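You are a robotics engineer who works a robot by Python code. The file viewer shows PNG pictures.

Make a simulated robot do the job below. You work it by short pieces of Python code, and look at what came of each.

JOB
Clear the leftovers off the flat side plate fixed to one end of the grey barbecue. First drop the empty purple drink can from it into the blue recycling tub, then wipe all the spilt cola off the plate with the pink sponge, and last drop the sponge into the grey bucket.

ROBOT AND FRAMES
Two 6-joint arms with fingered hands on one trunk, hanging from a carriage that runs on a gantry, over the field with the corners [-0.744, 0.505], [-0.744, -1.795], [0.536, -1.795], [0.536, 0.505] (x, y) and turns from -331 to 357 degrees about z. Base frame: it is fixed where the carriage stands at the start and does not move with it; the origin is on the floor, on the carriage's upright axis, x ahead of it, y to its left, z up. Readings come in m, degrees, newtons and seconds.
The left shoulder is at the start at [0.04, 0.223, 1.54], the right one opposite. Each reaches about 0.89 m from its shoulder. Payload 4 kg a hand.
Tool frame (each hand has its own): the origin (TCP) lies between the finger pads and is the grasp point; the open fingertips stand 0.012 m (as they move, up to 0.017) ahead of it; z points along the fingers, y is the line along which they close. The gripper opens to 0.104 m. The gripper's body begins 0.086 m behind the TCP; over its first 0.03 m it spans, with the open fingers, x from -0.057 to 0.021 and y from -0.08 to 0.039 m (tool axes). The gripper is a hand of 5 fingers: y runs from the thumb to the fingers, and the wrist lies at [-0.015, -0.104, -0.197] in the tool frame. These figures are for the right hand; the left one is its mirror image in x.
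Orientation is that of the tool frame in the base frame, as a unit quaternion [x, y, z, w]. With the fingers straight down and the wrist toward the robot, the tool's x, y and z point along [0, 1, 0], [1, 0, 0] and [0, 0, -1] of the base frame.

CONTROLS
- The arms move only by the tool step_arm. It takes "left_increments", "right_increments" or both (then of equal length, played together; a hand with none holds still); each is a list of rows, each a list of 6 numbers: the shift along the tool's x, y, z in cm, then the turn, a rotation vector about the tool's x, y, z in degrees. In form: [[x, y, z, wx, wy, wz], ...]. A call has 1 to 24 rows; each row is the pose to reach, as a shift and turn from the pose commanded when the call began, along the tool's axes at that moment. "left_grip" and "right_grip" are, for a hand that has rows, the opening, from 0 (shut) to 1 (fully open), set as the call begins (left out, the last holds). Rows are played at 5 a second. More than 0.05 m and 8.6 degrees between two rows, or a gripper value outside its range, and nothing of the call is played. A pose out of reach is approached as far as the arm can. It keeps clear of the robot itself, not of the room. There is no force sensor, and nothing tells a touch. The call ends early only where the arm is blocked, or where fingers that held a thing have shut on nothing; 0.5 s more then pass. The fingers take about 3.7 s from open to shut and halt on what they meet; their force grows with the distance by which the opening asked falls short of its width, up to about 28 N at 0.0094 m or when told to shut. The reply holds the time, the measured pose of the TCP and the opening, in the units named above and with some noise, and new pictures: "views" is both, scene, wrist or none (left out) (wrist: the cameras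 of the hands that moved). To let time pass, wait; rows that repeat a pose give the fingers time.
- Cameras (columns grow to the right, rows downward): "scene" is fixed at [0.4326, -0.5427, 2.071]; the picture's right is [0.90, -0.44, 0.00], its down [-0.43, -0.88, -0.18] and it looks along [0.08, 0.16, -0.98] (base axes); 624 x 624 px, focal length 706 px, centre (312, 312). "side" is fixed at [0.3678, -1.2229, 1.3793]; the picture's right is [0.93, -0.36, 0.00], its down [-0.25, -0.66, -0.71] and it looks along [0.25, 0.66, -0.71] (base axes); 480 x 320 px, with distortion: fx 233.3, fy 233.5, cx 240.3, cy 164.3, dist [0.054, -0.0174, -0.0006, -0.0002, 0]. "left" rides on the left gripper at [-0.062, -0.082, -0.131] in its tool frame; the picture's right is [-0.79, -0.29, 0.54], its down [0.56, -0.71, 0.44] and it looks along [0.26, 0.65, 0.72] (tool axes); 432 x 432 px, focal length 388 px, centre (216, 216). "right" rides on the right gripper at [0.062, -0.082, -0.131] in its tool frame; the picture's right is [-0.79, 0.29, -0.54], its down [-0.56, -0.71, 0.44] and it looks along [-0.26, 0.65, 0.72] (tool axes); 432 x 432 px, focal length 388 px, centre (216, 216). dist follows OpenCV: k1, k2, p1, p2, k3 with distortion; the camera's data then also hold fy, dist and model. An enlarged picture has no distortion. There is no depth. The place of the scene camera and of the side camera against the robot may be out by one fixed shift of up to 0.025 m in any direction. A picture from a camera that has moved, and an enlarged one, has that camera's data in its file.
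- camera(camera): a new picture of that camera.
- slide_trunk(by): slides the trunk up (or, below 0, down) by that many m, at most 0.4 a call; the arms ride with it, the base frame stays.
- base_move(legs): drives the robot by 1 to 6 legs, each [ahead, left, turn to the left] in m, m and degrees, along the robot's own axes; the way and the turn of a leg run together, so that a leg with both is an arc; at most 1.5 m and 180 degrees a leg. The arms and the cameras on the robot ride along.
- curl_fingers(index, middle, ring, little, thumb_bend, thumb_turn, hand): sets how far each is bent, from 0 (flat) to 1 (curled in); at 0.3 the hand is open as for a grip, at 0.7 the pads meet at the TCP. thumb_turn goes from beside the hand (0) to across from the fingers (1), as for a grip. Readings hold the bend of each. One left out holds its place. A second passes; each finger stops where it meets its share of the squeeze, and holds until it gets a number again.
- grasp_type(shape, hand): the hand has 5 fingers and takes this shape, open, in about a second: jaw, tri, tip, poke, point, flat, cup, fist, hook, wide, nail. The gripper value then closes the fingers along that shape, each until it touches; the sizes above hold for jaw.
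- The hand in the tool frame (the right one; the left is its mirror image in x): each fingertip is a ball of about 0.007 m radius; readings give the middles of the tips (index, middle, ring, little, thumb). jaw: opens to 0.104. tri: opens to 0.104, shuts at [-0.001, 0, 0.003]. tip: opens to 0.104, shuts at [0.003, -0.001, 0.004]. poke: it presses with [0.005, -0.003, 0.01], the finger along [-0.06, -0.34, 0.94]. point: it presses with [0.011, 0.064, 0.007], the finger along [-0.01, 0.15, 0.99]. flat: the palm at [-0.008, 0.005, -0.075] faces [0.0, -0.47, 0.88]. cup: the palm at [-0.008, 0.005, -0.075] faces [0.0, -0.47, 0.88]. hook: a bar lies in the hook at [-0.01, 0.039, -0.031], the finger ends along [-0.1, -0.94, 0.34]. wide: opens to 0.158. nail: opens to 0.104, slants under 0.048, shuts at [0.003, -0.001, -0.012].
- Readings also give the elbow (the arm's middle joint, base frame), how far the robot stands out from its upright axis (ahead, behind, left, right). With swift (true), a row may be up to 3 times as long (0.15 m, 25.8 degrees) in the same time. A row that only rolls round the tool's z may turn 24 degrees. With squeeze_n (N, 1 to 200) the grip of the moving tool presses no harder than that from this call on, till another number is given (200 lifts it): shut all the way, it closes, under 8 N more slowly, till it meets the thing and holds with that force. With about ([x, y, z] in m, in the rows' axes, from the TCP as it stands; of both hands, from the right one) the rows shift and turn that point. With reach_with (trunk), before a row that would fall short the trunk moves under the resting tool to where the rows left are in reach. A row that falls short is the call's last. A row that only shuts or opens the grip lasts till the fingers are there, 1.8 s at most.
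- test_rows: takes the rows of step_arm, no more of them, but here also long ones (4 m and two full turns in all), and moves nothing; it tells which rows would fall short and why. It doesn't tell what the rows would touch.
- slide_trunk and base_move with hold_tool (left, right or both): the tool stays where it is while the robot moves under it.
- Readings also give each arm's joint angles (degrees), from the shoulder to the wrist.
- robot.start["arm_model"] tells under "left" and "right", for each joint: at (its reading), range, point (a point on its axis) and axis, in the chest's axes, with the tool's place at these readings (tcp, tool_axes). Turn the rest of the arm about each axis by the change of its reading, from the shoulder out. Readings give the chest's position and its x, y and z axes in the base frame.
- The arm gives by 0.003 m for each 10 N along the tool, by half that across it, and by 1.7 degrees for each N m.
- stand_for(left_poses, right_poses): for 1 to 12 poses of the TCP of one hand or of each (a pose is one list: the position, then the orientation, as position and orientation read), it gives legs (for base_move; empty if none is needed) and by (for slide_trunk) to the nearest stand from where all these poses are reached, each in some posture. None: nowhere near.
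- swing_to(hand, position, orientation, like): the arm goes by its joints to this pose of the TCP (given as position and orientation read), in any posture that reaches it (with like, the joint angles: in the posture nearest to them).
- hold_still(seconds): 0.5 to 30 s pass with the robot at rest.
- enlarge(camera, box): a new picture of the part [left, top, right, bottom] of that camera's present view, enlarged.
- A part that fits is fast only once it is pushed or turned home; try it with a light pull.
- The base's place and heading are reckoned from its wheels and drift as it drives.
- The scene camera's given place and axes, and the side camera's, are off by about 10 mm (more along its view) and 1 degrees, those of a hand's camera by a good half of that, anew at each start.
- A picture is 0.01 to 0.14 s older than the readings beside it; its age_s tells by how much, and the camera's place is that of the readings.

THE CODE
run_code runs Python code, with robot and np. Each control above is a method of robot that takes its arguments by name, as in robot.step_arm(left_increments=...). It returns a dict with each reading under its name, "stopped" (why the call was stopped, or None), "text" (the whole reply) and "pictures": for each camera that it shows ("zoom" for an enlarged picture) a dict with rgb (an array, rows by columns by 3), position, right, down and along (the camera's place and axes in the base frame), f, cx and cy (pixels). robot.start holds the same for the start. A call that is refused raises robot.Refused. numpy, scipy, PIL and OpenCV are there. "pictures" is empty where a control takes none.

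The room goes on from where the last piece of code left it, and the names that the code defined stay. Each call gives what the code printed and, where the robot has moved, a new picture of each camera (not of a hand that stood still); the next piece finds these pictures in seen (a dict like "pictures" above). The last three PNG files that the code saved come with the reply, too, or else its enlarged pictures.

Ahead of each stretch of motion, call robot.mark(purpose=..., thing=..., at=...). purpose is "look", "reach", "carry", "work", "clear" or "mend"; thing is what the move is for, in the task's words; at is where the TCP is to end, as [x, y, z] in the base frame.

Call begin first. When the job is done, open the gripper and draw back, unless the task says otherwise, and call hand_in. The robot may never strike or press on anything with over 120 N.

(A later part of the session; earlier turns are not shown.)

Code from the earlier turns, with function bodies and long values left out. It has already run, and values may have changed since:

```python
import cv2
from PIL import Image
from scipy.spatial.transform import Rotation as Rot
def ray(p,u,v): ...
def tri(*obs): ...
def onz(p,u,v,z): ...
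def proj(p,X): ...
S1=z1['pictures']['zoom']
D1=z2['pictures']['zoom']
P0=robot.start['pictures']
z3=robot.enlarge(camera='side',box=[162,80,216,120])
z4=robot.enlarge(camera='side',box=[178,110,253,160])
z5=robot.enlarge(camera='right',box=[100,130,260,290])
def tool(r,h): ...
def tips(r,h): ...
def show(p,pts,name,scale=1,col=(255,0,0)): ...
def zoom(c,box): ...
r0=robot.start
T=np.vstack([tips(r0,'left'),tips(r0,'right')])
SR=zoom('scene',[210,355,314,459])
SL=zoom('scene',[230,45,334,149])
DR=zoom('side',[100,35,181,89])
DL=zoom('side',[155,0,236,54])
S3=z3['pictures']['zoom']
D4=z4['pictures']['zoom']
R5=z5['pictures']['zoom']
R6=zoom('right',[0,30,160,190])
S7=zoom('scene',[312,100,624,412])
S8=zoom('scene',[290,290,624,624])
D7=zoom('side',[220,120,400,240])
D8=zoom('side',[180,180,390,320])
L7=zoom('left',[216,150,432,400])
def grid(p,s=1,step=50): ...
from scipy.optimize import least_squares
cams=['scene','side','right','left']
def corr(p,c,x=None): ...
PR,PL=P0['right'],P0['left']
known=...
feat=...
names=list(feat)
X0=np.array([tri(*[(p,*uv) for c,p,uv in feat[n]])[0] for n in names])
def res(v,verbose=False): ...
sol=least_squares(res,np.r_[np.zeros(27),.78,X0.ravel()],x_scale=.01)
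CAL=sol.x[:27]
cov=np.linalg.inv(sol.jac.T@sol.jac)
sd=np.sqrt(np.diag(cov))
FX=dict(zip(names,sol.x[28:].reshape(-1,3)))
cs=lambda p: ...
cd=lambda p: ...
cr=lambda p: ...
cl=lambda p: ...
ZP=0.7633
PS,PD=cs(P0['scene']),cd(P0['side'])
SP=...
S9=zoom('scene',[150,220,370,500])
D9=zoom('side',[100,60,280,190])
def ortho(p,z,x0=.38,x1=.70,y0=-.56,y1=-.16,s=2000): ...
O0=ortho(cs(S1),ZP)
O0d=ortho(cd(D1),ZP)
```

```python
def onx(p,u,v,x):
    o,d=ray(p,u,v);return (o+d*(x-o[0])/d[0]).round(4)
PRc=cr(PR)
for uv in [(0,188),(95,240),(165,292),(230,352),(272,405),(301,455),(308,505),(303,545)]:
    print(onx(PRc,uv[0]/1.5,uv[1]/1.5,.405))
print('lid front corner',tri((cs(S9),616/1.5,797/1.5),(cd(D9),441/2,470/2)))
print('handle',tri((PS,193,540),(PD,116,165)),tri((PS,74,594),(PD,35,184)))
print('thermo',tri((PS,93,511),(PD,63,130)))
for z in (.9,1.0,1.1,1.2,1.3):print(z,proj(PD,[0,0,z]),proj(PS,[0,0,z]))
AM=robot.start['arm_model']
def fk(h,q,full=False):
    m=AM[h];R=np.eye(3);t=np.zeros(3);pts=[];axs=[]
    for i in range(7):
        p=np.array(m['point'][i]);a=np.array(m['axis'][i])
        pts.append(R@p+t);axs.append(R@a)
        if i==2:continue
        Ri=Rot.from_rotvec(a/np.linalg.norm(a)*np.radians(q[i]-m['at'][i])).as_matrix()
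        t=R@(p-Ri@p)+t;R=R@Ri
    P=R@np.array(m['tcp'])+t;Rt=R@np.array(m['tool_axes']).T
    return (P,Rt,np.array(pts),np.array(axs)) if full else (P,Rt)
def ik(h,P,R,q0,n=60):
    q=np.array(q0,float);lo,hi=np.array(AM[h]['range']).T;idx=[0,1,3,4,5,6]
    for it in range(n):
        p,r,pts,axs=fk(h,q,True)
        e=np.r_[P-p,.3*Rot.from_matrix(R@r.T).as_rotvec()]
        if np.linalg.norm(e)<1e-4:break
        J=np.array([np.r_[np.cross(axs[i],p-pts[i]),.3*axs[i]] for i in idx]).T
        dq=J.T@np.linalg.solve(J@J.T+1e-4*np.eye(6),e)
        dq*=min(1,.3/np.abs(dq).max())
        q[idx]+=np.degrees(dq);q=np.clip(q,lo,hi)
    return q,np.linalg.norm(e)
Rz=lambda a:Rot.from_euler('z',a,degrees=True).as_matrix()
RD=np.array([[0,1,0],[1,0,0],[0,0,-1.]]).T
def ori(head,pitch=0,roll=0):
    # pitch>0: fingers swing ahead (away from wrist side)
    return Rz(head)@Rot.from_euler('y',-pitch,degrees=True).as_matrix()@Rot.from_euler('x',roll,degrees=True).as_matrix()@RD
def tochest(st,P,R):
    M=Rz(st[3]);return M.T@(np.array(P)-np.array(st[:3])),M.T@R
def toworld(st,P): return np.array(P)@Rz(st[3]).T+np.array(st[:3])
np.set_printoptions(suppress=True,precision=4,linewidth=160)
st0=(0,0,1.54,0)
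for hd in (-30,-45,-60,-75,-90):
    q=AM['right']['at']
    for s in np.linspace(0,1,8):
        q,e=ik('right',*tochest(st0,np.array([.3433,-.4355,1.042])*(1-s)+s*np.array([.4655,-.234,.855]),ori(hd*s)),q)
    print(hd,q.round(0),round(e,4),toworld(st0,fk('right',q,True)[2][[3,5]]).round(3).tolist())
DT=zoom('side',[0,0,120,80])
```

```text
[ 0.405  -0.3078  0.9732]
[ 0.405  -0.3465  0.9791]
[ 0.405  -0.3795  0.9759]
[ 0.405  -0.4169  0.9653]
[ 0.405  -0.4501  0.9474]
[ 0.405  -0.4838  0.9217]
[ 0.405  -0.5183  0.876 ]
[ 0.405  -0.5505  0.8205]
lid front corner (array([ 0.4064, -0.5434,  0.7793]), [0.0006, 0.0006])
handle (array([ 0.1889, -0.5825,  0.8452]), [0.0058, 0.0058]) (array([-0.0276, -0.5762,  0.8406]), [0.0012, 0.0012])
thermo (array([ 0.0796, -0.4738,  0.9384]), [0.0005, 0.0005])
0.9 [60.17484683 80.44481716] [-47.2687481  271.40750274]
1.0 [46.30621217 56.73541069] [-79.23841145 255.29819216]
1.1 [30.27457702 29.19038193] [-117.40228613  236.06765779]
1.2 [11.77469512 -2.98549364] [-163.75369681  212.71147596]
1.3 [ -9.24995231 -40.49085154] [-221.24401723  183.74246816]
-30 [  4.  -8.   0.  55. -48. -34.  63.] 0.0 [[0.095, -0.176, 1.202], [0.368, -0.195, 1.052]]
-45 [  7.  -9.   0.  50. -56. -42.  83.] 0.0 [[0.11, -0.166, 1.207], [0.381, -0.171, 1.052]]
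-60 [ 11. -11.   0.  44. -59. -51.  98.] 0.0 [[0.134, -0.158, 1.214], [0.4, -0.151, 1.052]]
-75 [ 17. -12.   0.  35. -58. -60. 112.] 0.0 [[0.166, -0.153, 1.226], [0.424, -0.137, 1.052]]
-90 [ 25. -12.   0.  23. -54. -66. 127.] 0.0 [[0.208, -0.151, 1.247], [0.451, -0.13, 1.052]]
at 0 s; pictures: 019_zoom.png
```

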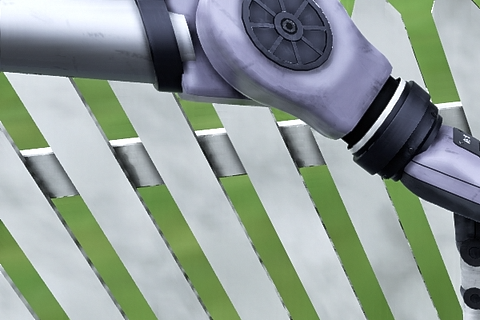

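```python
def seg(a,b,r0,r1,n=5):
    return [(*(np.array(a)*(1-s)+np.array(b)*s),r0*(1-s)+r1*s) for s in np.linspace(0,1,n)]
HS=[]
for tip,kn in [((.011,.058,.003),(.012,.022,-.085)),((-.01,.059,.004),(-.01,.022,-.088)),((-.031,.059,0),(-.03,.02,-.085)),((-.055,.055,-.018),(-.047,.012,-.085))]:
    mid=(tip[0],tip[1]-.003,tip[2]-.045)
    HS+=seg(tip,mid,.008,.011)+seg(mid,kn,.011,.013)+seg(kn,(kn[0]*.8-.003,-.04,-.12),.014,.018)
HS+=seg((0,-.06,.002),(0,-.055,-.05),.009,.012)+seg((0,-.055,-.05),(0,-.035,-.1),.014,.02)
HS+=seg((-.015,-.055,-.135),(-.015,-.104,-.197),.036,.052)+[(.065,-.088,-.138,.028)]
HS=np.array(HS)
def spheres(h,st,q):
    P,R,pts,_=fk(h,q,True);H=HS.copy()
    if h=='left':H[:,0]*=-1
    S=np.vstack([np.c_[H[:,:3]@R.T+P,H[:,3]],seg(pts[1],pts[3],.065,.06,7),seg(pts[4],pts[5],.055,.05,7)])
    S[:,:3]=toworld(st,S[:,:3]);return S
def dbox(X,lo,hi):
    d=np.maximum(np.array(lo)-X,X-np.array(hi));return np.linalg.norm(np.maximum(d,0),axis=1)+np.minimum(d.max(1),0)
def clear(S):
    X,r=S[:,:3],S[:,3]
    a=np.hypot(X[:,1]+.348,X[:,2]-.782)-.198;b=np.maximum(X[:,0]-.406,-.25-X[:,0])
    lid=np.hypot(np.maximum(a,0),np.maximum(b,0))+np.minimum(np.maximum(a,b),0)
    o={'lid':lid,'handle':dbox(X,(-.06,-.62,.8),(.22,-.5,.88)),'body':dbox(X,(-.25,-.55,.0),(.406,-.15,.78)),'plate':dbox(X,(.41,-.523,.73),(.646,-.18,ZP)),'cam':np.linalg.norm(X-[.368,-1.223,1.379],axis=1)}
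    return {k:round(float((v-r).min()),3) for k,v in o.items()}
CAN=np.array([.4655,-.2342,.85])
for hd in (-35,-45,-55,-65):
  for roll in (-25,-15,0):
    R=ori(hd,0,roll);P=CAN+R[:,0]*.005
    q,e=ik('right',*tochest(st0,P,R),[7,-9,0,50,-56,-42,83])
    print(hd,roll,R[:,2].round(2),q.round(0),round(e,4),clear(spheres('right',st0,q))['lid'])
for q in ([-25,15,0,115,156,43,-163],[-35,15,0,128,156,43,-163],[-30,20,0,125,156,43,-163],[-40,10,0,135,156,43,-163]):
    P,R,pts,_=fk('left',q,True);print(q,P,R[:,2],pts[3],pts[5])
```

```text
-35 -25 [-0.24 -0.35 -0.91] [ 22. -12.   0.  21. -74. -53.  83.] 0.0 0.003
-35 -15 [-0.15 -0.21 -0.97] [ 13. -11.   0.  38. -66. -46.  77.] 0.0 0.004
-35 0 [ 0.  0. -1.] [  6.  -8.   0.  51. -53. -36.  73.] 0.0001 0.0
-45 -25 [-0.3  -0.3  -0.91] [ 34. -12.   0.   2. -74. -55. 100.] 0.0412 0.04
-45 -15 [-0.18 -0.18 -0.97] [ 18. -11.   0.  31. -66. -52.  86.] 0.0 0.011
-45 0 [ 0.  0. -1.] [  8.  -9.   0.  47. -58. -41.  85.] 0.0 0.001
-55 -25 [-0.35 -0.24 -0.91] [ 43. -12.   0.   2. -69. -57. 110.] 0.1008 0.137
-55 -15 [-0.21 -0.15 -0.97] [ 24. -12.   0.  21. -64. -57.  97.] 0.0 0.02
-55 0 [ 0.  0. -1.] [ 11. -10.   0.  43. -60. -47.  95.] 0.0001 0.003
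-65 -25 [-0.38 -0.18 -0.91] [ 46. -12.   0.   2. -61. -61. 113.] 0.1938 0.147
-65 -15 [-0.23 -0.11 -0.97] [ 36. -11.   0.   2. -63. -58. 113.] 0.0251 0.045
-65 0 [ 0.  0. -1.] [ 15. -11.   0.  37. -60. -53. 105.] 0.0 0.003
[-25, 15, 0, 115, 156, 43, -163] [ 0.376   0.3056 -0.5386] [ 0.2282  0.4268 -0.8751] [-0.073   0.3121 -0.3141] [ 0.2284  0.2361 -0.3856]
[-35, 15, 0, 128, 156, 43, -163] [ 0.3317  0.2763 -0.4933] [ 0.2881  0.3881 -0.8755] [-0.1259  0.3121 -0.2897] [ 0.1741  0.219  -0.3453]
[-30, 20, 0, 125, 156, 43, -163] [ 0.3682  0.3056 -0.4846] [ 0.3339  0.4476 -0.8296] [-0.0955  0.3407 -0.2952] [ 0.2033  0.242  -0.3475]
[-40, 10, 0, 135, 156, 43, -163] [ 0.3103  0.2452 -0.4648] [ 0.3051  0.3221 -0.8962] [-0.1547  0.2828 -0.2791] [ 0.1497  0.1954 -0.3173]
at 0 s; pictures: none, as the robot has not moved
```

```python
from scipy.optimize import minimize
SPG=np.mean([FX[k] for k in('sp_nl','sp_nr','sp_fr','sp_fl')],0);print(SPG)
def freeik(st,P,q0,maxtilt=35,w=1):
    lo,hi=np.array(AM['right']['range']).T
    b=[(lo[0]+5,hi[0]-5),(-17,120),(0,0),(22,135),(-150,150),(-100,-18),(-160,160)]
    Pc,_=tochest(st,P,np.eye(3))
    f=lambda q:np.sum(((q-q0)/60)**2)+w*5*(1+fk('right',q)[1][2,2])
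    s=minimize(f,q0,bounds=b,constraints=[{'type':'eq','fun':lambda q:10*(fk('right',q)[0]-Pc)}],method='SLSQP',options={'maxiter':300,'ftol':1e-9})
    p,R=fk('right',s.x)
    return s.x,np.linalg.norm(p-Pc),np.degrees(np.arccos(-R[2,2]))
QL=[-25,12,0,122,156,43,-163]
print(fk('left',QL)[0])
for st in [(.52,-1.0,1.14,115),(.52,-.95,1.14,105),(.5,-.97,1.14,100),(.48,-.95,1.14,95),(.5,-1.0,1.14,105)]:
    print('STAND',st,'shoulder',toworld(st,[.04,-.223,0]),'left',clear(spheres('left',st,QL)),clear(spheres('left',(st[0],st[1],1.38,st[3]),QL))['cam'],clear(spheres('left',(st[0],st[1],1.54,st[3]),QL))['cam'])
    q=[10,0,0,100,0,-60,30];qs=[]
    for n,P,R in [('sp',(.612,-.4865,.787),ori(80)),('w1',(.505,-.32,.787),ori(95)),('w2',(.505,-.47,.787),ori(95))]:
        q,e=ik('right',*tochest(st,P,R),q);qs.append(q);print(n,q.round(0),round(e,4),clear(spheres('right',st,q)))
    for n,P in [('tub',(1.0,-.55,.45)),('bucket',(.48,-.768,.33))]:
        q,e,t=freeik(st,P,qs[0]);print(n,q.round(0),round(e,4),'tilt',round(t),clear(spheres('right',st,q)))
```

```text
[ 0.6123 -0.4866  0.795 ]
[ 0.3976  0.2746 -0.4868]
STAND (0.52, -1.0, 1.14, 115) shoulder [ 0.7052 -0.8695  1.14  ] left {'lid': 0.161, 'handle': 0.119, 'body': 0.143, 'plate': 0.304, 'cam': 0.233} 0.103 0.058
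sp [  3.  -9.   0. 125. -28. -95.  22.] 0.0 {'lid': 0.112, 'handle': 0.288, 'body': 0.165, 'plate': 0.012, 'cam': 0.479}
w1 [ 30.  -5.   0.  87. -17. -82.  18.] 0.0 {'lid': 0.014, 'handle': 0.22, 'body': 0.075, 'plate': 0.012, 'cam': 0.479}
w2 [ 10. -23.   0. 115. -33. -86.   7.] 0.0002 {'lid': 0.046, 'handle': 0.204, 'body': 0.075, 'plate': 0.012, 'cam': 0.479}
tub [-13.  30.   0.  58.  -3. -44.  53.] 0.0 tilt 24 {'lid': 0.449, 'handle': 0.539, 'body': 0.439, 'plate': 0.239, 'cam': 0.479}
bucket [ -6. -17.   0.  43. -18. -23.   9.] 0.0 tilt 24 {'lid': 0.255, 'handle': 0.374, 'body': 0.146, 'plate': 0.251, 'cam': 0.479}
STAND (0.52, -0.95, 1.14, 105) shoulder [ 0.725  -0.8536  1.14  ] left {'lid': 0.048, 'handle': 0.044, 'body': 0.022, 'plate': 0.205, 'cam': 0.291} 0.187 0.14
sp [  2. -23.   0. 125. -41. -84.   4.] 0.0759 {'lid': 0.14, 'handle': 0.32, 'body': 0.183, 'plate': 0.019, 'cam': 0.502}
w1 [ 28. -21.   0.  87. -27. -79.  10.] 0.0 {'lid': 0.014, 'handle': 0.22, 'body': 0.075, 'plate': 0.012, 'cam': 0.502}
w2 [  7. -23.   0. 117. -48. -78. -11.] 0.2205 {'lid': 0.126, 'handle': 0.298, 'body': 0.168, 'plate': 0.042, 'cam': 0.502}
tub [-12.  25.   0.  64.  -7. -41.  32.] 0.0 tilt 26 {'lid': 0.456, 'handle': 0.549, 'body': 0.444, 'plate': 0.248, 'cam': 0.502}
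bucket [ -7. -17.   0.  45.  14. -28. -17.] 0.0 tilt 33 {'lid': 0.271, 'handle': 0.393, 'body': 0.152, 'plate': 0.245, 'cam': 0.502}
STAND (0.5, -0.97, 1.14, 100) shoulder [ 0.7127 -0.8919  1.14  ] left {'lid': 0.039, 'handle': 0.042, 'body': 0.011, 'plate': 0.205, 'cam': 0.296} 0.196 0.157
sp [  6. -23.   0. 119. -38. -84.   3.] 0.0623 {'lid': 0.137, 'handle': 0.311, 'body': 0.18, 'plate': 0.017, 'cam': 0.469}
w1 [ 32. -22.   0.  79. -26. -76.   9.] 0.0 {'lid': 0.014, 'handle': 0.22, 'body': 0.075, 'plate': 0.012, 'cam': 0.469}
w2 [ 11. -23.   0. 112. -44. -79. -11.] 0.204 {'lid': 0.126, 'handle': 0.294, 'body': 0.165, 'plate': 0.027, 'cam': 0.469}
tub [ -3.  23.   0.  56.  -5. -37.  27.] 0.0 tilt 21 {'lid': 0.457, 'handle': 0.551, 'body': 0.448, 'plate': 0.251, 'cam': 0.469}
bucket [ -6. -17.   0.  44.  11. -27. -16.] 0.0 tilt 30 {'lid': 0.277, 'handle': 0.392, 'body': 0.152, 'plate': 0.256, 'cam': 0.469}
STAND (0.48, -0.95, 1.14, 95) shoulder [ 0.6987 -0.8907  1.14  ] left {'lid': -0.005, 'handle': 0.033, 'body': -0.037, 'plate': 0.173, 'cam': 0.33} 0.24 0.206
sp [  5. -23.   0. 121. -39. -83.  -4.] 0.1069 {'lid': 0.159, 'handle': 0.308, 'body': 0.195, 'plate': 0.04, 'cam': 0.461}
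w1 [ 31. -23.   0.  81. -28. -75.   4.] 0.0448 {'lid': 0.042, 'handle': 0.247, 'body': 0.115, 'plate': 0.006, 'cam': 0.461}
w2 [  9. -23.   0. 115. -49. -78. -21.] 0.2822 {'lid': 0.165, 'handle': 0.295, 'body': 0.188, 'plate': 0.081, 'cam': 0.461}
tub [  0.  22.   0.  54.  -3. -35.  19.] 0.0 tilt 21 {'lid': 0.444, 'handle': 0.537, 'body': 0.447, 'plate': 0.249, 'cam': 0.461}
bucket [ -8. -17.   0.  47.  13. -29. -24.] 0.0 tilt 30 {'lid': 0.279, 'handle': 0.387, 'body': 0.152, 'plate': 0.258, 'cam': 0.461}
STAND (0.5, -1.0, 1.14, 105) shoulder [ 0.705  -0.9036  1.14  ] left {'lid': 0.096, 'handle': 0.066, 'body': 0.072, 'plate': 0.258, 'cam': 0.263} 0.15 0.114
sp [  8. -19.   0. 119. -32. -89.  11.] 0.0 {'lid': 0.112, 'handle': 0.288, 'body': 0.165, 'plate': 0.012, 'cam': 0.457}
w1 [ 35. -14.   0.  78. -21. -77.  12.] 0.0 {'lid': 0.014, 'handle': 0.22, 'body': 0.075, 'plate': 0.012, 'cam': 0.457}
w2 [ 13. -23.   0. 109. -36. -82.  -1.] 0.0874 {'lid': 0.069, 'handle': 0.248, 'body': 0.129, 'plate': 0.01, 'cam': 0.457}
tub [ -2.  26.   0.  52.  -3. -37.  36.] 0.0 tilt 20 {'lid': 0.458, 'handle': 0.55, 'body': 0.447, 'plate': 0.25, 'cam': 0.457}
bucket [ -5. -17.   0.  43.  -4. -24.  -3.] 0.0 tilt 26 {'lid': 0.269, 'handle': 0.385, 'body': 0.152, 'plate': 0.257, 'cam': 0.457}
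at 0 s; pictures: none, as the robot has not moved
```

```python
out=[]
for x in (.46,.49,.52):
 for y in (-.94,-.97,-1.0):
  for hd in (112,118,124):
    st=(x,y,1.14,hd)
    q=[10,0,0,100,0,-60,30];qs=[];E=0
    for n,P,R in [('sp',(.612,-.4865,.787),ori(80)),('sp',(.612,-.4865,.85),ori(80)),('w1',(.505,-.32,.787),ori(98)),('w2',(.505,-.47,.787),ori(98))]:
        q,e=ik('right',*tochest(st,P,R),q);qs.append(q);E=max(E,e)
    qs=np.array(qs)
    c=clear(spheres('left',st,QL));cam=min(clear(spheres('left',(x,y,z,hd),QL))['cam'] for z in (1.3,1.4,1.54))
    cc=tochest(st,[.368,-1.223,1.379],np.eye(3))[0];bb=tochest(st,[.472,-.768,.33],np.eye(3))[0]
    if E<.001 and qs[:,1].min()>-20:print(st,'q2min',qs[:,1].min().round(),'q4max',qs[:,3].max().round(),'q6min',qs[:,5].min().round(),'left',min(c['lid'],c['handle'],c['body']),'cam',cam,cc[:2].round(2),'bucket',bb[:2].round(2))
```

```text
(0.46, -0.97, 1.14, 112) q2min -20.0 q4max 138.0 q6min -110.0 left 0.083 cam 0.132 [-0.2   0.18] bucket [ 0.18 -0.09]
(0.46, -1.0, 1.14, 112) q2min -15.0 q4max 133.0 q6min -110.0 left 0.106 cam 0.116 [-0.17  0.17] bucket [ 0.21 -0.1 ]
(0.46, -1.0, 1.14, 118) q2min -5.0 q4max 140.0 q6min -112.0 left 0.135 cam 0.092 [-0.15  0.19] bucket [ 0.2  -0.12]
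(0.49, -0.97, 1.14, 118) q2min -18.0 q4max 141.0 q6min -112.0 left 0.114 cam 0.084 [-0.17  0.23] bucket [ 0.19 -0.08]
(0.49, -1.0, 1.14, 118) q2min -12.0 q4max 136.0 q6min -112.0 left 0.135 cam 0.067 [-0.14  0.21] bucket [ 0.21 -0.09]
(0.49, -1.0, 1.14, 124) q2min -2.0 q4max 143.0 q6min -114.0 left 0.173 cam 0.042 [-0.12  0.23] bucket [ 0.2  -0.11]
(0.52, -0.97, 1.14, 124) q2min -15.0 q4max 143.0 q6min -114.0 left 0.148 cam 0.04 [-0.12  0.27] bucket [ 0.19 -0.07]
(0.52, -1.0, 1.14, 118) q2min -18.0 q4max 133.0 q6min -109.0 left 0.135 cam 0.046 [-0.13  0.24] bucket [ 0.23 -0.07]
(0.52, -1.0, 1.14, 124) q2min -9.0 q4max 139.0 q6min -114.0 left 0.173 cam 0.02 [-0.1   0.25] bucket [ 0.22 -0.09]
at 0 s; pictures: none, as the robot has not moved
```

```python
QL=[-30,12,0,126,156,43,-163]
print(fk('left',QL)[0])
RC=ori(-52,0,-15);PC=CAN+RC[:,0]*.005
qC,e=ik('right',*tochest(st0,PC,RC),[7,-9,0,50,-56,-42,83]);print(qC,e,clear(spheres('right',st0,qC)))
def rows(P0_,R0_,poses):
    return [[*(100*R0_.T@(np.array(P)-P0_)).tolist(),*np.degrees(Rot.from_matrix(R0_.T@R).as_rotvec()).tolist()] for P,R in poses]
for s in [(.46,-.98,108),(.48,-.99,110),(.44,-.98,105)]:
    st=(s[0],s[1],1.14,s[2]);sw=(s[0],s[1],1.40,s[2])
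    print('STAND',st,'shoulder',toworld(st,[.04,-.223,0]),'left',clear(spheres('left',st,QL)),min(clear(spheres('left',(s[0],s[1],z,s[2]),QL))['cam'] for z in (1.3,1.4,1.54)),tochest(st,[.368,-1.223,1.379],np.eye(3))[0])
    q=[10,0,0,100,0,-60,30];qs=[]
    for n,P,R in [('sp',(.612,-.4865,.787),ori(80)),('sp',(.612,-.4865,.88),ori(80)),('w1',(.505,-.32,.787),ori(98)),('w2',(.505,-.47,.787),ori(98))]:
        q,e=ik('right',*tochest(sw,P,R),q);qs.append(q);print(n,q.round(0),round(e,4),clear(spheres('right',sw,q)))
    for n,P in [('tub',(1.0,-.55,.45)),('bucket',(.48,-.768,.33))]:
        q,e,t=freeik(st,P,qs[0]);qs.append(q);print(n,q.round(0),round(e,4),'tilt',round(t),(Rz(st[3])@fk('right',q)[1]).T.round(2).tolist())
    if s[0]==.46:
        order=[qC,qs[4],qs[1],qs[0],qs[3],qs[2],qs[5]]
        p,R=tool(r0,'right');pl,Rl=tool(r0,'left')
        try:
            t=robot.test_rows(right_increments=rows(p,R,[(fk('right',q)[0]+[0,0,1.54],fk('right',q)[1]) for q in order]),left_increments=rows(pl,Rl,[(fk('left',QL)[0]+[0,0,1.54],fk('left',QL)[1])]*len(order)))
            print(t['text'])
        except robot.Refused as e:print('refused',e)
```

```text
[ 0.3668  0.2674 -0.4844]
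[ 21.7329 -11.5462   0.      24.4324 -64.5379 -55.9515  93.5167] 7.101814857119908e-06 {'lid': 0.017, 'handle': 0.305, 'body': 0.063, 'plate': 0.072, 'cam': 0.997}
STAND (0.46, -0.98, 1.14, 108) shoulder [ 0.6597 -0.873   1.14  ] left {'lid': 0.12, 'handle': 0.086, 'body': 0.099, 'plate': 0.295, 'cam': 0.281} 0.127 [-0.2027  0.1626  0.239 ]
sp [ -8.  -3.   0.  86. -26. -47.  40.] 0.0 {'lid': 0.112, 'handle': 0.288, 'body': 0.165, 'plate': 0.012, 'cam': 0.389}
sp [ -9.  -4.   0. 105. -22. -63.  30.] 0.0 {'lid': 0.147, 'handle': 0.314, 'body': 0.21, 'plate': 0.105, 'cam': 0.387}
w1 [ 27.  -4.   0.  42. -18. -34.  22.] 0.0001 {'lid': 0.019, 'handle': 0.224, 'body': 0.072, 'plate': 0.012, 'cam': 0.391}
w2 [ -1. -12.   0.  79. -23. -43.  18.] 0.0 {'lid': 0.05, 'handle': 0.209, 'body': 0.072, 'plate': 0.012, 'cam': 0.385}
tub [-11.  31.   0.  51.  -6. -29.  58.] 0.0 tilt 14 [[-0.85, 0.48, -0.23], [0.5, 0.86, -0.08], [0.15, -0.18, -0.97]]
bucket [-14. -16.   0.  47. -30. -18.  29.] 0.0 tilt 21 [[-0.97, -0.2, 0.12], [-0.23, 0.91, -0.34], [-0.04, -0.36, -0.93]]
left hand would fall short: row 1, 2, 3, 4, 5, 6, 7 (row 1: the arm would meet the robot's body; short by 0.384 m and 29.0 degrees; another posture of the arm reaches the last pose; with reach_with the robot looks for a place from which the rows are in reach)
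right hand would fall short: row 5, 7 (row 5: the arm would meet the robot's body; short by 0.005 m and 1.0 degrees; the last pose is in reach with the trunk moved by 0.05 m; with reach_with the robot looks for a place from which the rows are in reach)
left fingertips at the last pose, as now bent (base frame): [[0.424, 0.258, 1.067], [0.423, 0.278, 1.074], [0.419, 0.296, 1.085], [0.407, 0.312, 1.107], [0.313, 0.268, 1.032]]
right fingertips at the last pose, as now bent (base frame): [[0.25, -0.076, 0.708], [0.248, -0.096, 0.704], [0.247, -0.118, 0.705], [0.247, -0.144, 0.721], [0.139, -0.08, 0.748]]
STAND (0.48, -0.99, 1.14, 110) shoulder [ 0.6759 -0.8761  1.14  ] left {'lid': 0.142, 'handle': 0.105, 'body': 0.122, 'plate': 0.303, 'cam': 0.262} 0.097 [-0.1806  0.1849  0.239 ]
sp [ -7.  -3.   0.  84. -28. -47.  42.] 0.0 {'lid': 0.112, 'handle': 0.288, 'body': 0.165, 'plate': 0.012, 'cam': 0.397}
sp [ -8.  -5.   0. 104. -24. -64.  32.] 0.0 {'lid': 0.147, 'handle': 0.314, 'body': 0.21, 'plate': 0.105, 'cam': 0.395}
w1 [ 29.  -3.   0.  38. -20. -32.  26.] 0.0 {'lid': 0.019, 'handle': 0.224, 'body': 0.072, 'plate': 0.012, 'cam': 0.399}
w2 [  1. -12.   0.  77. -25. -43.  21.] 0.0 {'lid': 0.05, 'handle': 0.209, 'body': 0.072, 'plate': 0.012, 'cam': 0.394}
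tub [-13.  30.   0.  53.  -9. -31.  61.] 0.0 tilt 14 [[-0.85, 0.47, -0.23], [0.49, 0.87, -0.08], [0.17, -0.18, -0.97]]
bucket [-11. -16.   0.  44. -33. -18.  32.] 0.0 tilt 21 [[-0.96, -0.23, 0.12], [-0.26, 0.9, -0.34], [-0.03, -0.36, -0.93]]
STAND (0.44, -0.98, 1.14, 105) shoulder [ 0.645  -0.8836  1.14  ] left {'lid': 0.102, 'handle': 0.069, 'body': 0.08, 'plate': 0.291, 'cam': 0.297} 0.155 [-0.2161  0.1324  0.239 ]
sp [ -7.  -3.   0.  85. -24. -46.  36.] 0.0 {'lid': 0.112, 'handle': 0.288, 'body': 0.165, 'plate': 0.012, 'cam': 0.372}
sp [ -8.  -4.   0. 104. -20. -63.  27.] 0.0 {'lid': 0.147, 'handle': 0.314, 'body': 0.21, 'plate': 0.105, 'cam': 0.371}
w1 [ 29.  -5.   0.  40. -16. -33.  19.] 0.0 {'lid': 0.019, 'handle': 0.224, 'body': 0.072, 'plate': 0.012, 'cam': 0.374}
w2 [ -0. -12.   0.  79. -20. -43.  13.] 0.0 {'lid': 0.05, 'handle': 0.209, 'body': 0.072, 'plate': 0.012, 'cam': 0.369}
tub [ -6.  31.   0.  46.  -4. -26.  52.] 0.0 tilt 13 [[-0.85, 0.49, -0.2], [0.52, 0.85, -0.07], [0.14, -0.17, -0.98]]
bucket [-14. -15.   0.  48. -27. -18.  25.] 0.0 tilt 21 [[-0.98, -0.17, 0.12], [-0.2, 0.92, -0.33], [-0.05, -0.35, -0.94]]
at 0 s; pictures: scene, side
```

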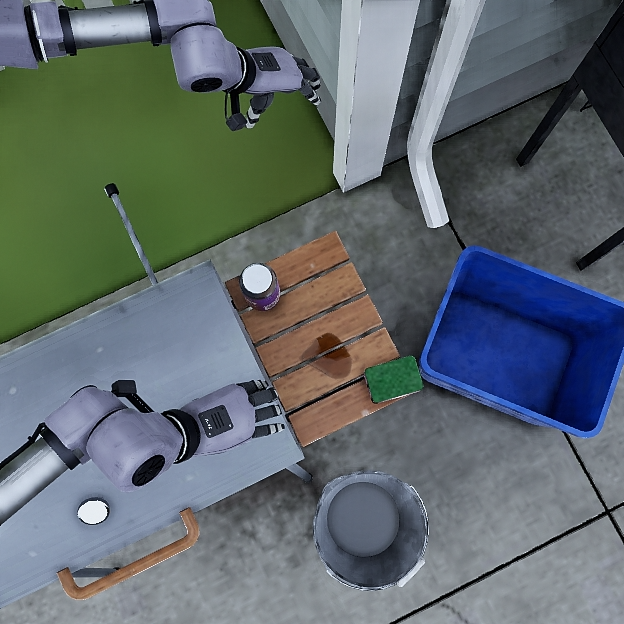

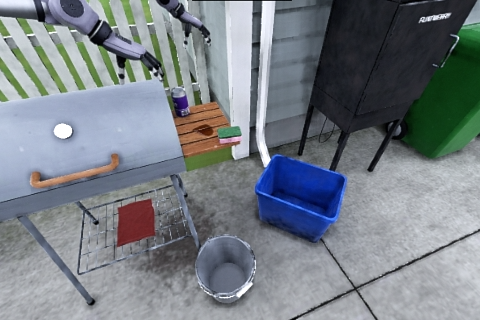

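```python
def freeik(st,P,q0,w=1,q4min=22):
    lo,hi=np.array(AM['right']['range']).T
    b=[(lo[0]+5,hi[0]-5),(-8,120),(0,0),(q4min,135),(-150,150),(-100,-18),(-160,160)]
    Pc,_=tochest(st,P,np.eye(3))
    f=lambda q:np.sum(((q-q0)/60)**2)+w*5*(1+fk('right',q)[1][2,2])
    s=minimize(f,q0,bounds=b,constraints=[{'type':'eq','fun':lambda q:10*(fk('right',q)[0]-Pc)}],method='SLSQP',options={'maxiter':300,'ftol':1e-9})
    p,R=fk('right',s.x)
    return s.x,np.linalg.norm(p-Pc),np.degrees(np.arccos(-R[2,2]))
for s in [(.43,-.98,110),(.44,-.98,113),(.41,-.98,107)]:
    st=(s[0],s[1],1.14,s[2]);sw=(s[0],s[1],1.38,s[2])
    print('STAND',st,'shoulder',toworld(st,[.04,-.223,0]),'left',clear(spheres('left',st,QL)),min(clear(spheres('left',(s[0],s[1],z,s[2]),QL))['cam'] for z in (1.3,1.4,1.54)),tochest(st,[.368,-1.223,1.379],np.eye(3))[0])
    q=[10,0,0,100,0,-60,30];qs=[]
    for n,P,R in [('sp',(.612,-.4865,.787),ori(80)),('sp',(.612,-.4865,.88),ori(80)),('w1',(.505,-.32,.787),ori(98)),('w2',(.505,-.47,.787),ori(98))]:
        q,e=ik('right',*tochest(sw,P,R),q);qs.append(q);print(n,q.round(0),round(e,4))
    for n,P in [('tub',(1.0,-.55,.45)),('bucket',(.48,-.768,.33))]:
        q,e,t=freeik(st,P,qs[0]);qs.append(q);print(n,q.round(0),round(e,4),'tilt',round(t),(Rz(st[3])@fk('right',q)[1]).T.round(2).tolist())
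from scipy.interpolate import PchipInterpolator,CubicSpline
from scipy.spatial.transform import Slerp
def bez(pts,s):
    pts=[np.array(p,float) for p in pts]
    while len(pts)>1:pts=[a*(1-s)+b*s for a,b in zip(pts,pts[1:])]
    return pts[0]
def slerp(A,B,s): return A@Rot.from_rotvec(s*Rot.from_matrix(A.T@B).as_rotvec()).as_matrix()
def ease(n): 
    t=np.arange(1,n+1)/n;return .35*t+.65*(3*t*t-2*t**3)
def steps(rw):
    a=np.vstack([np.zeros(6),rw]);return np.linalg.norm(np.diff(a[:,:3],axis=0),axis=1).max().round(2),max(np.degrees((Rot.from_rotvec(a[i,3:],degrees=True).inv()*Rot.from_rotvec(a[i+1,3:],degrees=True)).magnitude()) for i in range(len(rw))).round(2)
def check(h,st,q,poses,pr=True):
    cs_=[];Q=[]
    for P,R in poses:
        q,e=ik(h,*tochest(st,P,R),q);c=clear(spheres(h,st,q));cs_.append(c);Q.append(q)
        if pr:print(np.round(P,3),q.round(0),round(e,3),c)
    return Q
p,R=tool(r0,'right');pl,Rl=tool(r0,'left')
PRE=PC-RC[:,2]*.065
n=13
posesR=[(bez([p,p+[.10,.08,.0],PRE+[0,-.02,.09],PRE],s),slerp(R,RC,min(1,s*1.1))) for s in ease(n)]
qL0=np.array(AM['left']['at'])
posesL=[]
for s in ease(n):
    q=qL0+(np.array(QL)-qL0)*s;q[1]=qL0[1]+(QL[1]-qL0[1])*(1-(1-s)**1.5)
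    a,b=fk('left',q);posesL.append((a+[0,0,1.54],b))
rr,rl=rows(p,R,posesR),rows(pl,Rl,posesL);print(steps(rr),steps(rl))
check('right',st0,AM['right']['at'],posesR);check('left',st0,qL0,posesL)
print(robot.test_rows(right_increments=rr+rows(p,R,[(PC,RC)]),left_increments=rl+rl[-1:])['text'])
```

```text
STAND (0.43, -0.98, 1.14, 110) shoulder [ 0.6259 -0.8661  1.14  ] left {'lid': 0.132, 'handle': 0.098, 'body': 0.112, 'plate': 0.322, 'cam': 0.288} 0.143 [-0.2071  0.1414  0.239 ]
sp [-12.   3.   0.  93. -20. -50.  40.] 0.0
sp [-12.   4.   0. 111. -16. -67.  34.] 0.0
w1 [ 21.   0.   0.  56. -10. -41.  17.] 0.0
w2 [ -5.  -7.   0.  88. -17. -48.  16.] 0.0
tub [-11.  34.   0.  45.  -1. -27.  59.] 0.0 tilt 14 [[-0.82, 0.53, -0.22], [0.56, 0.82, -0.09], [0.13, -0.2, -0.97]]
bucket [-14.  -8.   0.  56.  15. -30.  19.] 0.0 tilt 39 [[-0.92, 0.22, 0.33], [0.01, 0.85, -0.53], [-0.4, -0.48, -0.78]]
STAND (0.44, -0.98, 1.14, 113) shoulder [ 0.6296 -0.856   1.14  ] left {'lid': 0.151, 'handle': 0.112, 'body': 0.133, 'plate': 0.331, 'cam': 0.276} 0.122 [-0.1956  0.1612  0.239 ]
sp [-14.   4.   0.  94. -21. -51.  44.] 0.0
sp [-15.   6.   0. 113. -16. -68.  38.] 0.0
w1 [ 19.   2.   0.  59. -10. -43.  20.] 0.0
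w2 [ -6.  -6.   0.  89. -18. -48.  20.] 0.0
tub [-15.  34.   0.  48.  -2. -29.  64.] 0.0 tilt 15 [[-0.81, 0.53, -0.24], [0.57, 0.82, -0.1], [0.14, -0.22, -0.97]]
bucket [-15.  -8.   0.  56.  14. -30.  23.] 0.0 tilt 40 [[-0.92, 0.23, 0.32], [0.02, 0.83, -0.55], [-0.4, -0.5, -0.77]]
STAND (0.41, -0.98, 1.14, 107) shoulder [ 0.6116 -0.8765  1.14  ] left {'lid': 0.114, 'handle': 0.08, 'body': 0.092, 'plate': 0.319, 'cam': 0.306} 0.172 [-0.2201  0.1112  0.239 ]
sp [-10.   3.   0.  92. -18. -50.  36.] 0.0
sp [-11.   5.   0. 110. -14. -67.  31.] 0.0
w1 [ 23.  -0.   0.  54.  -9. -41.  14.] 0.0
w2 [ -4.  -7.   0.  88. -14. -48.  12.] 0.0
tub [ -5.  33.   0.  39.   2. -23.  52.] 0.0 tilt 12 [[-0.82, 0.55, -0.19], [0.57, 0.82, -0.08], [0.11, -0.17, -0.98]]
bucket [-15.  -8.   0.  57.  12. -28.  17.] 0.0 tilt 35 [[-0.93, 0.2, 0.31], [0.02, 0.88, -0.48], [-0.37, -0.44, -0.82]]
(np.float64(3.25), np.float64(6.04)) (np.float64(5.08), np.float64(3.79))
[ 0.354 -0.426  1.042] [-30.  40.   0. 115.  19. -47.  26.] 0.0 {'lid': 0.06, 'handle': 0.183, 'body': 0.25, 'plate': 0.266, 'cam': 0.756}
[ 0.37  -0.412  1.041] [-24.  33.   0. 115.  15. -54.  23.] 0.0 {'lid': 0.057, 'handle': 0.197, 'body': 0.249, 'plate': 0.265, 'cam': 0.777}
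[ 0.389 -0.393  1.039] [-18.  23.   0. 113.   7. -61.  21.] 0.0 {'lid': 0.051, 'handle': 0.216, 'body': 0.249, 'plate': 0.263, 'cam': 0.805}
[ 0.408 -0.37   1.034] [-12.  14.   0. 110.  -2. -65.  20.] 0.0 {'lid': 0.045, 'handle': 0.239, 'body': 0.244, 'plate': 0.257, 'cam': 0.832}
[ 0.427 -0.345  1.027] [ -7.   5.   0. 105. -13. -67.  22.] 0.0 {'lid': 0.039, 'handle': 0.265, 'body': 0.238, 'plate': 0.25, 'cam': 0.857}
[ 0.443 -0.318  1.017] [ -3.  -3.   0.  99. -24. -66.  26.] 0.0 {'lid': 0.034, 'handle': 0.291, 'body': 0.228, 'plate': 0.239, 'cam': 0.884}
[ 0.457 -0.293  1.004] [  0.  -8.   0.  91. -35. -66.  34.] 0.0 {'lid': 0.03, 'handle': 0.317, 'body': 0.214, 'plate': 0.226, 'cam': 0.912}
[ 0.467 -0.271  0.988] [  4. -12.   0.  82. -44. -65.  43.] 0.0 {'lid': 0.03, 'handle': 0.324, 'body': 0.199, 'plate': 0.21, 'cam': 0.938}
[ 0.475 -0.252  0.971] [  7. -14.   0.  73. -50. -66.  53.] 0.0 {'lid': 0.033, 'handle': 0.328, 'body': 0.182, 'plate': 0.193, 'cam': 0.961}
[ 0.479 -0.238  0.953] [ 10. -15.   0.  64. -55. -67.  63.] 0.0 {'lid': 0.036, 'handle': 0.329, 'body': 0.165, 'plate': 0.175, 'cam': 0.981}
[ 0.481 -0.229  0.936] [ 14. -15.   0.  55. -58. -68.  72.] 0.0 {'lid': 0.037, 'handle': 0.328, 'body': 0.15, 'plate': 0.159, 'cam': 0.996}
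[ 0.482 -0.224  0.922] [ 15. -15.   0.  50. -59. -67.  75.] 0.0 {'lid': 0.036, 'handle': 0.329, 'body': 0.136, 'plate': 0.144, 'cam': 1.0}
[ 0.483 -0.221  0.911] [ 16. -15.   0.  46. -60. -65.  78.] 0.0 {'lid': 0.034, 'handle': 0.328, 'body': 0.126, 'plate': 0.134, 'cam': 1.0}
[0.619 0.01  0.972] [  30.  -15.    0.   48.  156.   43. -163.] 0.0 {'lid': 0.241, 'handle': 0.558, 'body': 0.282, 'plate': 0.268, 'cam': 1.178}
[0.612 0.046 0.961] [  26.  -12.    0.   53.  156.   43. -163.] 0.0 {'lid': 0.246, 'handle': 0.571, 'body': 0.291, 'plate': 0.286, 'cam': 1.208}
[0.6   0.089 0.95 ] [  22.   -9.    0.   59.  156.   43. -163.] 0.0 {'lid': 0.255, 'handle': 0.588, 'body': 0.307, 'plate': 0.311, 'cam': 1.244}
[0.581 0.135 0.942] [  16.   -6.    0.   66.  156.   43. -163.] 0.0 {'lid': 0.268, 'handle': 0.606, 'body': 0.326, 'plate': 0.344, 'cam': 1.282}
[0.557 0.18  0.94 ] [  11.   -3.    0.   73.  156.   43. -163.] 0.0 {'lid': 0.286, 'handle': 0.625, 'body': 0.334, 'plate': 0.36, 'cam': 1.317}
[0.529 0.219 0.945] [   4.    1.    0.   82.  156.   43. -163.] 0.0 {'lid': 0.306, 'handle': 0.641, 'body': 0.347, 'plate': 0.379, 'cam': 1.347}
[0.499 0.248 0.955] [  -2.    4.    0.   90.  156.   43. -163.] 0.0 {'lid': 0.326, 'handle': 0.654, 'body': 0.365, 'plate': 0.398, 'cam': 1.369}
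[0.469 0.268 0.971] [  -8.    6.    0.   98.  156.   43. -163.] 0.0 {'lid': 0.345, 'handle': 0.664, 'body': 0.382, 'plate': 0.417, 'cam': 1.383}
[0.441 0.277 0.99 ] [ -14.    8.    0.  105.  156.   43. -163.] 0.0 {'lid': 0.359, 'handle': 0.669, 'body': 0.397, 'plate': 0.436, 'cam': 1.39}
[0.416 0.279 1.01 ] [ -19.   10.    0.  112.  156.   43. -163.] 0.0 {'lid': 0.369, 'handle': 0.672, 'body': 0.409, 'plate': 0.454, 'cam': 1.391}
[0.394 0.277 1.029] [ -24.   11.    0.  118.  156.   43. -163.] 0.0 {'lid': 0.376, 'handle': 0.673, 'body': 0.42, 'plate': 0.47, 'cam': 1.388}
[0.378 0.272 1.045] [ -28.   12.    0.  123.  156.   43. -163.] 0.0 {'lid': 0.381, 'handle': 0.674, 'body': 0.428, 'plate': 0.483, 'cam': 1.385}
[0.367 0.267 1.056] [ -30.   12.    0.  126.  156.   43. -163.] 0.0 {'lid': 0.384, 'handle': 0.673, 'body': 0.433, 'plate': 0.492, 'cam': 1.381}
right hand would fall short: row 9, 10, 11, 12, 13, 14 (row 9: the arm would meet the robot's body; short by 0.028 m and 6.0 degrees; another posture of the arm reaches the last pose; with reach_with the robot looks for a place from which the rows are in reach)
left fingertips at the last pose, as now bent (base frame): [[0.424, 0.258, 1.067], [0.423, 0.278, 1.074], [0.419, 0.296, 1.085], [0.407, 0.312, 1.107], [0.313, 0.268, 1.032]]
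right fingertips at the last pose, as now bent (base frame): [[0.513, -0.27, 0.842], [0.497, -0.283, 0.847], [0.482, -0.295, 0.856], [0.465, -0.303, 0.88], [0.432, -0.184, 0.846]]
at 0 s; pictures: scene, side
```

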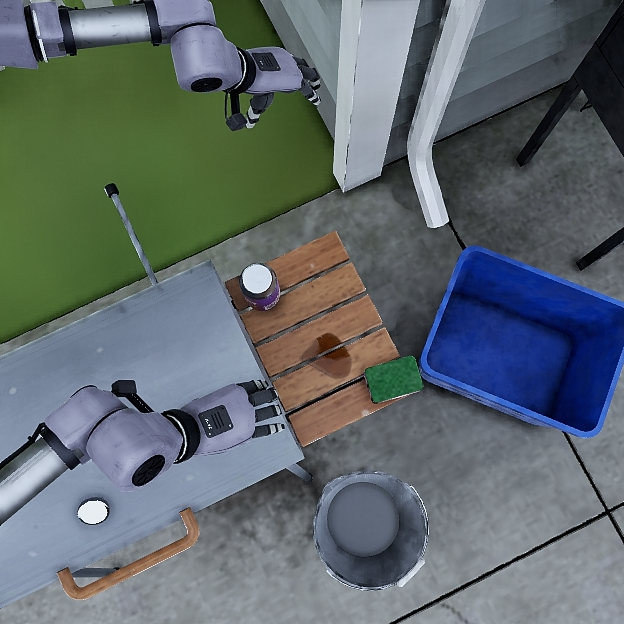

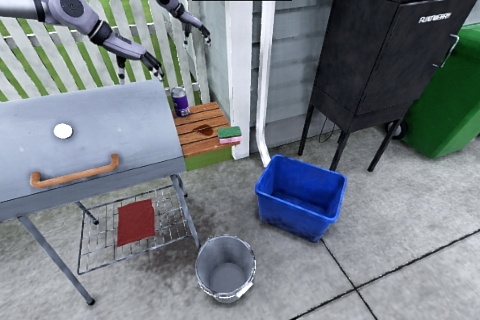

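```python
RC=ori(-54,-3,-12);PC=CAN+RC[:,0]*.005
RPRE=ori(-40,-3,-8);PRE=np.array([.472,-.235,.915])
n=14
posesR=[(bez([p,p+[.10,.07,.0],PRE+[.008,-.035,.08],PRE],s),slerp(R,RPRE,s)) for s in ease(n)]
posesD=[(PRE+(PC-PRE)*s,slerp(RPRE,RC,s)) for s in ease(6)]
posesL=[]
for s in ease(n):
    q=qL0+(np.array(QL)-qL0)*s;q[1]=qL0[1]+(QL[1]-qL0[1])*(1-(1-s)**1.2);q[3]=qL0[3]+(QL[3]-qL0[3])*(1-(1-s)**1.5)
    a,b=fk('left',q);posesL.append((a+[0,0,1.54],b))
rr,rl=rows(p,R,posesR),rows(pl,Rl,posesL);print(steps(rr),steps(rl))
check('right',st0,AM['right']['at'],posesR+posesD);print(np.array([a for a,b in posesL]))
print(robot.test_rows(right_increments=rr+rows(p,R,posesD),left_increments=rl+rl[-1:]*6)['text'])
```

```text
(np.float64(2.77), np.float64(3.83)) (np.float64(4.35), np.float64(4.52))
[ 0.353 -0.428  1.042] [-30.  42.   0. 115.  20. -45.  26.] 0.0 {'lid': 0.06, 'handle': 0.182, 'body': 0.25, 'plate': 0.266, 'cam': 0.752}
[ 0.368 -0.417  1.041] [-25.  36.   0. 115.  18. -51.  23.] 0.0 {'lid': 0.059, 'handle': 0.193, 'body': 0.249, 'plate': 0.265, 'cam': 0.766}
[ 0.385 -0.402  1.039] [-20.  29.   0. 114.  14. -57.  21.] 0.0 {'lid': 0.053, 'handle': 0.207, 'body': 0.249, 'plate': 0.263, 'cam': 0.785}
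[ 0.402 -0.384  1.035] [-15.  21.   0. 111.   8. -61.  19.] 0.0 {'lid': 0.046, 'handle': 0.224, 'body': 0.245, 'plate': 0.259, 'cam': 0.808}
[ 0.419 -0.365  1.028] [-11.  14.   0. 108.   1. -64.  18.] 0.0 {'lid': 0.039, 'handle': 0.244, 'body': 0.239, 'plate': 0.252, 'cam': 0.835}
[ 0.435 -0.343  1.02 ] [ -7.   7.   0. 104.  -7. -65.  19.] 0.0 {'lid': 0.032, 'handle': 0.264, 'body': 0.231, 'plate': 0.243, 'cam': 0.862}
[ 0.448 -0.322  1.009] [ -4.   1.   0.  99. -14. -64.  22.] 0.0 {'lid': 0.024, 'handle': 0.283, 'body': 0.22, 'plate': 0.231, 'cam': 0.885}
[ 0.458 -0.302  0.995] [ -1.  -3.   0.  94. -22. -62.  26.] 0.0 {'lid': 0.018, 'handle': 0.302, 'body': 0.207, 'plate': 0.218, 'cam': 0.908}
[ 0.466 -0.283  0.98 ] [  1.  -7.   0.  88. -29. -61.  32.] 0.0 {'lid': 0.013, 'handle': 0.318, 'body': 0.192, 'plate': 0.202, 'cam': 0.93}
[ 0.47  -0.268  0.965] [  2.  -9.   0.  82. -35. -59.  38.] 0.0 {'lid': 0.012, 'handle': 0.323, 'body': 0.177, 'plate': 0.186, 'cam': 0.949}
[ 0.472 -0.255  0.949] [  4. -11.   0.  76. -39. -58.  45.] 0.0 {'lid': 0.012, 'handle': 0.324, 'body': 0.162, 'plate': 0.171, 'cam': 0.966}
[ 0.473 -0.245  0.935] [  5. -12.   0.  71. -43. -57.  51.] 0.0 {'lid': 0.012, 'handle': 0.323, 'body': 0.148, 'plate': 0.156, 'cam': 0.979}
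[ 0.473 -0.239  0.923] [  6. -12.   0.  67. -46. -56.  56.] 0.0 {'lid': 0.012, 'handle': 0.321, 'body': 0.137, 'plate': 0.144, 'cam': 0.989}
[ 0.472 -0.235  0.915] [  7. -12.   0.  64. -48. -56.  59.] 0.0 {'lid': 0.011, 'handle': 0.32, 'body': 0.129, 'plate': 0.136, 'cam': 0.995}
[ 0.472 -0.235  0.908] [  8. -12.   0.  61. -49. -56.  62.] 0.0 {'lid': 0.012, 'handle': 0.317, 'body': 0.122, 'plate': 0.129, 'cam': 0.998}
[ 0.471 -0.234  0.896] [  9. -12.   0.  56. -51. -56.  67.] 0.0 {'lid': 0.013, 'handle': 0.313, 'body': 0.11, 'plate': 0.117, 'cam': 1.0}
[ 0.471 -0.233  0.882] [ 12. -12.   0.  50. -53. -56.  73.] 0.0 {'lid': 0.015, 'handle': 0.309, 'body': 0.097, 'plate': 0.103, 'cam': 1.0}
[ 0.47  -0.232  0.868] [ 15. -12.   0.  42. -55. -56.  80.] 0.0 {'lid': 0.016, 'handle': 0.306, 'body': 0.084, 'plate': 0.088, 'cam': 0.999}
[ 0.47  -0.232  0.856] [ 18. -11.   0.  35. -57. -56.  86.] 0.0 {'lid': 0.018, 'handle': 0.303, 'body': 0.073, 'plate': 0.076, 'cam': 0.998}
[ 0.469 -0.231  0.849] [ 20. -11.   0.  30. -58. -56.  90.] 0.0 {'lid': 0.019, 'handle': 0.302, 'body': 0.066, 'plate': 0.069, 'cam': 0.997}
[[0.6264 0.0054 0.9832]
 [0.6292 0.0341 0.9875]
 [0.6278 0.0697 0.9942]
 [0.6201 0.1089 1.0037]
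 [0.6049 0.1477 1.0157]
 [0.5829 0.1826 1.0296]
 [0.5554 0.211  1.0439]
 [0.5247 0.2322 1.057 ]
 [0.4927 0.2466 1.0671]
 [0.4613 0.2555 1.0729]
 [0.4318 0.2608 1.0739]
 [0.4053 0.264  1.0704]
 [0.3831 0.2661 1.0637]
 [0.3668 0.2674 1.0556]]
right hand would fall short: row 13, 14, 15, 16, 17, 18, 19, 20 (row 13: the arm would meet the robot's body; short by 0.015 m and 2.0 degrees; another posture of the arm reaches the last pose; with reach_with the robot looks for a place from which the rows are in reach)
left fingertips at the last pose, as now bent (base frame): [[0.424, 0.258, 1.067], [0.423, 0.278, 1.074], [0.419, 0.296, 1.085], [0.407, 0.312, 1.107], [0.313, 0.268, 1.032]]
right fingertips at the last pose, as now bent (base frame): [[0.511, -0.271, 0.84], [0.495, -0.284, 0.843], [0.48, -0.296, 0.852], [0.462, -0.305, 0.874], [0.434, -0.183, 0.85]]
at 0 s; pictures: scene, side
```

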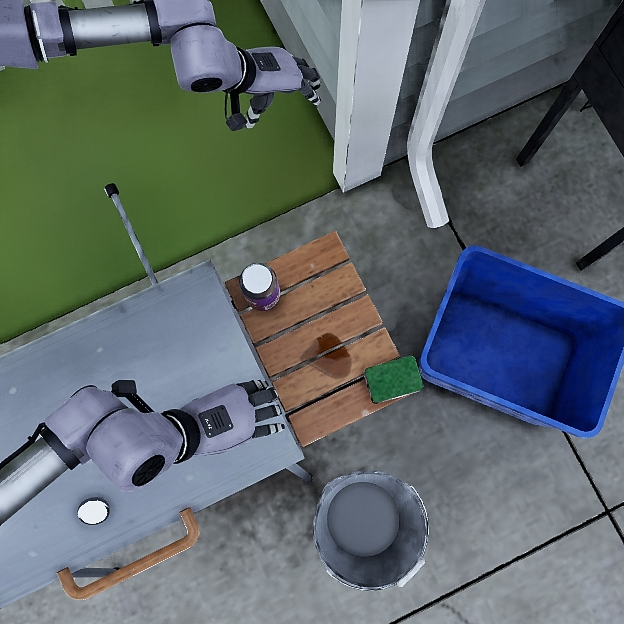

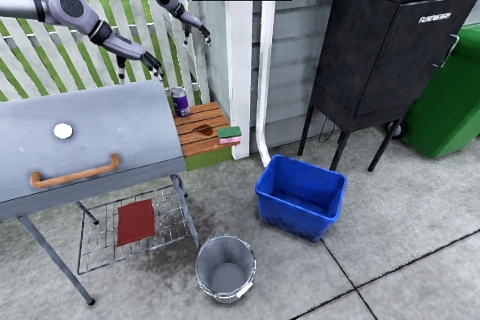

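```python
st1=(0,0,1.54,15)
RC=ori(-58,0,-14);PC=CAN+RC[:,0]*.005
PRE=PC-RC[:,2]*.068
p1,R1=Rz(15)@p,Rz(15)@R
n=14
posesR=[(bez([p1,p1+[.04,.05,.0],PRE+[.015,-.01,.08],PRE],s),slerp(R1,RC,s)) for s in ease(n)]
posesD=[(PRE+(PC-PRE)*s,RC) for s in ease(5)]
check('right',st1,AM['right']['at'],posesR+posesD)
rr=rows(p1,R1,posesR);print(steps(rr))
print(robot.test_rows(right_increments=rr+rows(p1,R1,posesD),left_increments=rl+rl[-1:]*5)['text'])
```

```text
[ 0.448 -0.327  1.042] [-31.  42.   0. 115.  19. -45.  28.] 0.0 {'lid': 0.051, 'handle': 0.274, 'body': 0.251, 'plate': 0.266, 'cam': 0.771}
[ 0.454 -0.319  1.041] [-28.  38.   0. 115.  15. -50.  28.] 0.0 {'lid': 0.051, 'handle': 0.284, 'body': 0.251, 'plate': 0.265, 'cam': 0.795}
[ 0.461 -0.309  1.039] [-24.  31.   0. 115.  10. -56.  29.] 0.0 {'lid': 0.051, 'handle': 0.295, 'body': 0.249, 'plate': 0.263, 'cam': 0.828}
[ 0.468 -0.298  1.035] [-20.  24.   0. 113.   3. -61.  30.] 0.0 {'lid': 0.051, 'handle': 0.308, 'body': 0.245, 'plate': 0.258, 'cam': 0.866}
[ 0.474 -0.286  1.028] [-16.  18.   0. 110.  -4. -65.  32.] 0.0 {'lid': 0.05, 'handle': 0.321, 'body': 0.24, 'plate': 0.251, 'cam': 0.905}
[ 0.48  -0.274  1.02 ] [-12.  12.   0. 106. -13. -68.  35.] 0.0 {'lid': 0.049, 'handle': 0.33, 'body': 0.232, 'plate': 0.242, 'cam': 0.937}
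[ 0.485 -0.262  1.008] [ -9.   6.   0. 101. -21. -69.  40.] 0.0 {'lid': 0.049, 'handle': 0.345, 'body': 0.221, 'plate': 0.23, 'cam': 0.948}
[ 0.488 -0.252  0.995] [ -6.   3.   0.  96. -28. -71.  46.] 0.0 {'lid': 0.048, 'handle': 0.36, 'body': 0.208, 'plate': 0.217, 'cam': 0.959}
[ 0.489 -0.243  0.98 ] [ -3.  -0.   0.  89. -34. -72.  53.] 0.0 {'lid': 0.047, 'handle': 0.354, 'body': 0.194, 'plate': 0.202, 'cam': 0.97}
[ 0.489 -0.235  0.964] [ -0.  -2.   0.  83. -38. -73.  61.] 0.0 {'lid': 0.046, 'handle': 0.346, 'body': 0.179, 'plate': 0.186, 'cam': 0.981}
[ 0.488 -0.23   0.949] [  2.  -3.   0.  77. -42. -74.  68.] 0.0 {'lid': 0.044, 'handle': 0.339, 'body': 0.164, 'plate': 0.171, 'cam': 0.99}
[ 0.487 -0.226  0.935] [  4.  -4.   0.  71. -44. -75.  74.] 0.0 {'lid': 0.043, 'handle': 0.332, 'body': 0.15, 'plate': 0.157, 'cam': 0.998}
[ 0.485 -0.224  0.923] [  6.  -4.   0.  66. -45. -76.  79.] 0.0 {'lid': 0.042, 'handle': 0.326, 'body': 0.139, 'plate': 0.146, 'cam': 0.999}
[ 0.484 -0.223  0.915] [  7.  -4.   0.  63. -45. -77.  82.] 0.0 {'lid': 0.041, 'handle': 0.322, 'body': 0.131, 'plate': 0.138, 'cam': 0.999}
[ 0.482 -0.224  0.906] [  8.  -4.   0.  61. -45. -75.  84.] 0.0 {'lid': 0.037, 'handle': 0.319, 'body': 0.122, 'plate': 0.129, 'cam': 0.999}
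[ 0.478 -0.226  0.89 ] [  8.  -4.   0.  57. -46. -73.  86.] 0.0 {'lid': 0.031, 'handle': 0.312, 'body': 0.107, 'plate': 0.114, 'cam': 0.999}
[ 0.475 -0.228  0.873] [  9.  -4.   0.  53. -46. -70.  89.] 0.0 {'lid': 0.028, 'handle': 0.306, 'body': 0.089, 'plate': 0.096, 'cam': 0.998}
[ 0.472 -0.23   0.858] [ 10.  -3.   0.  48. -47. -68.  91.] 0.0 {'lid': 0.024, 'handle': 0.302, 'body': 0.074, 'plate': 0.081, 'cam': 0.998}
[ 0.47  -0.232  0.849] [ 10.  -3.   0.  45. -47. -66.  93.] 0.0 {'lid': 0.022, 'handle': 0.3, 'body': 0.065, 'plate': 0.072, 'cam': 0.998}
(np.float64(1.75), np.float64(6.98))
every row is in reach
left fingertips at the last pose, as now bent (base frame): [[0.424, 0.258, 1.067], [0.423, 0.278, 1.074], [0.419, 0.296, 1.085], [0.407, 0.312, 1.107], [0.313, 0.268, 1.032]]
right fingertips at the last pose, as now bent (base frame): [[0.42, -0.397, 0.843], [0.401, -0.404, 0.847], [0.382, -0.41, 0.856], [0.363, -0.411, 0.879], [0.376, -0.288, 0.846]]
at 0 s; pictures: scene, side
```

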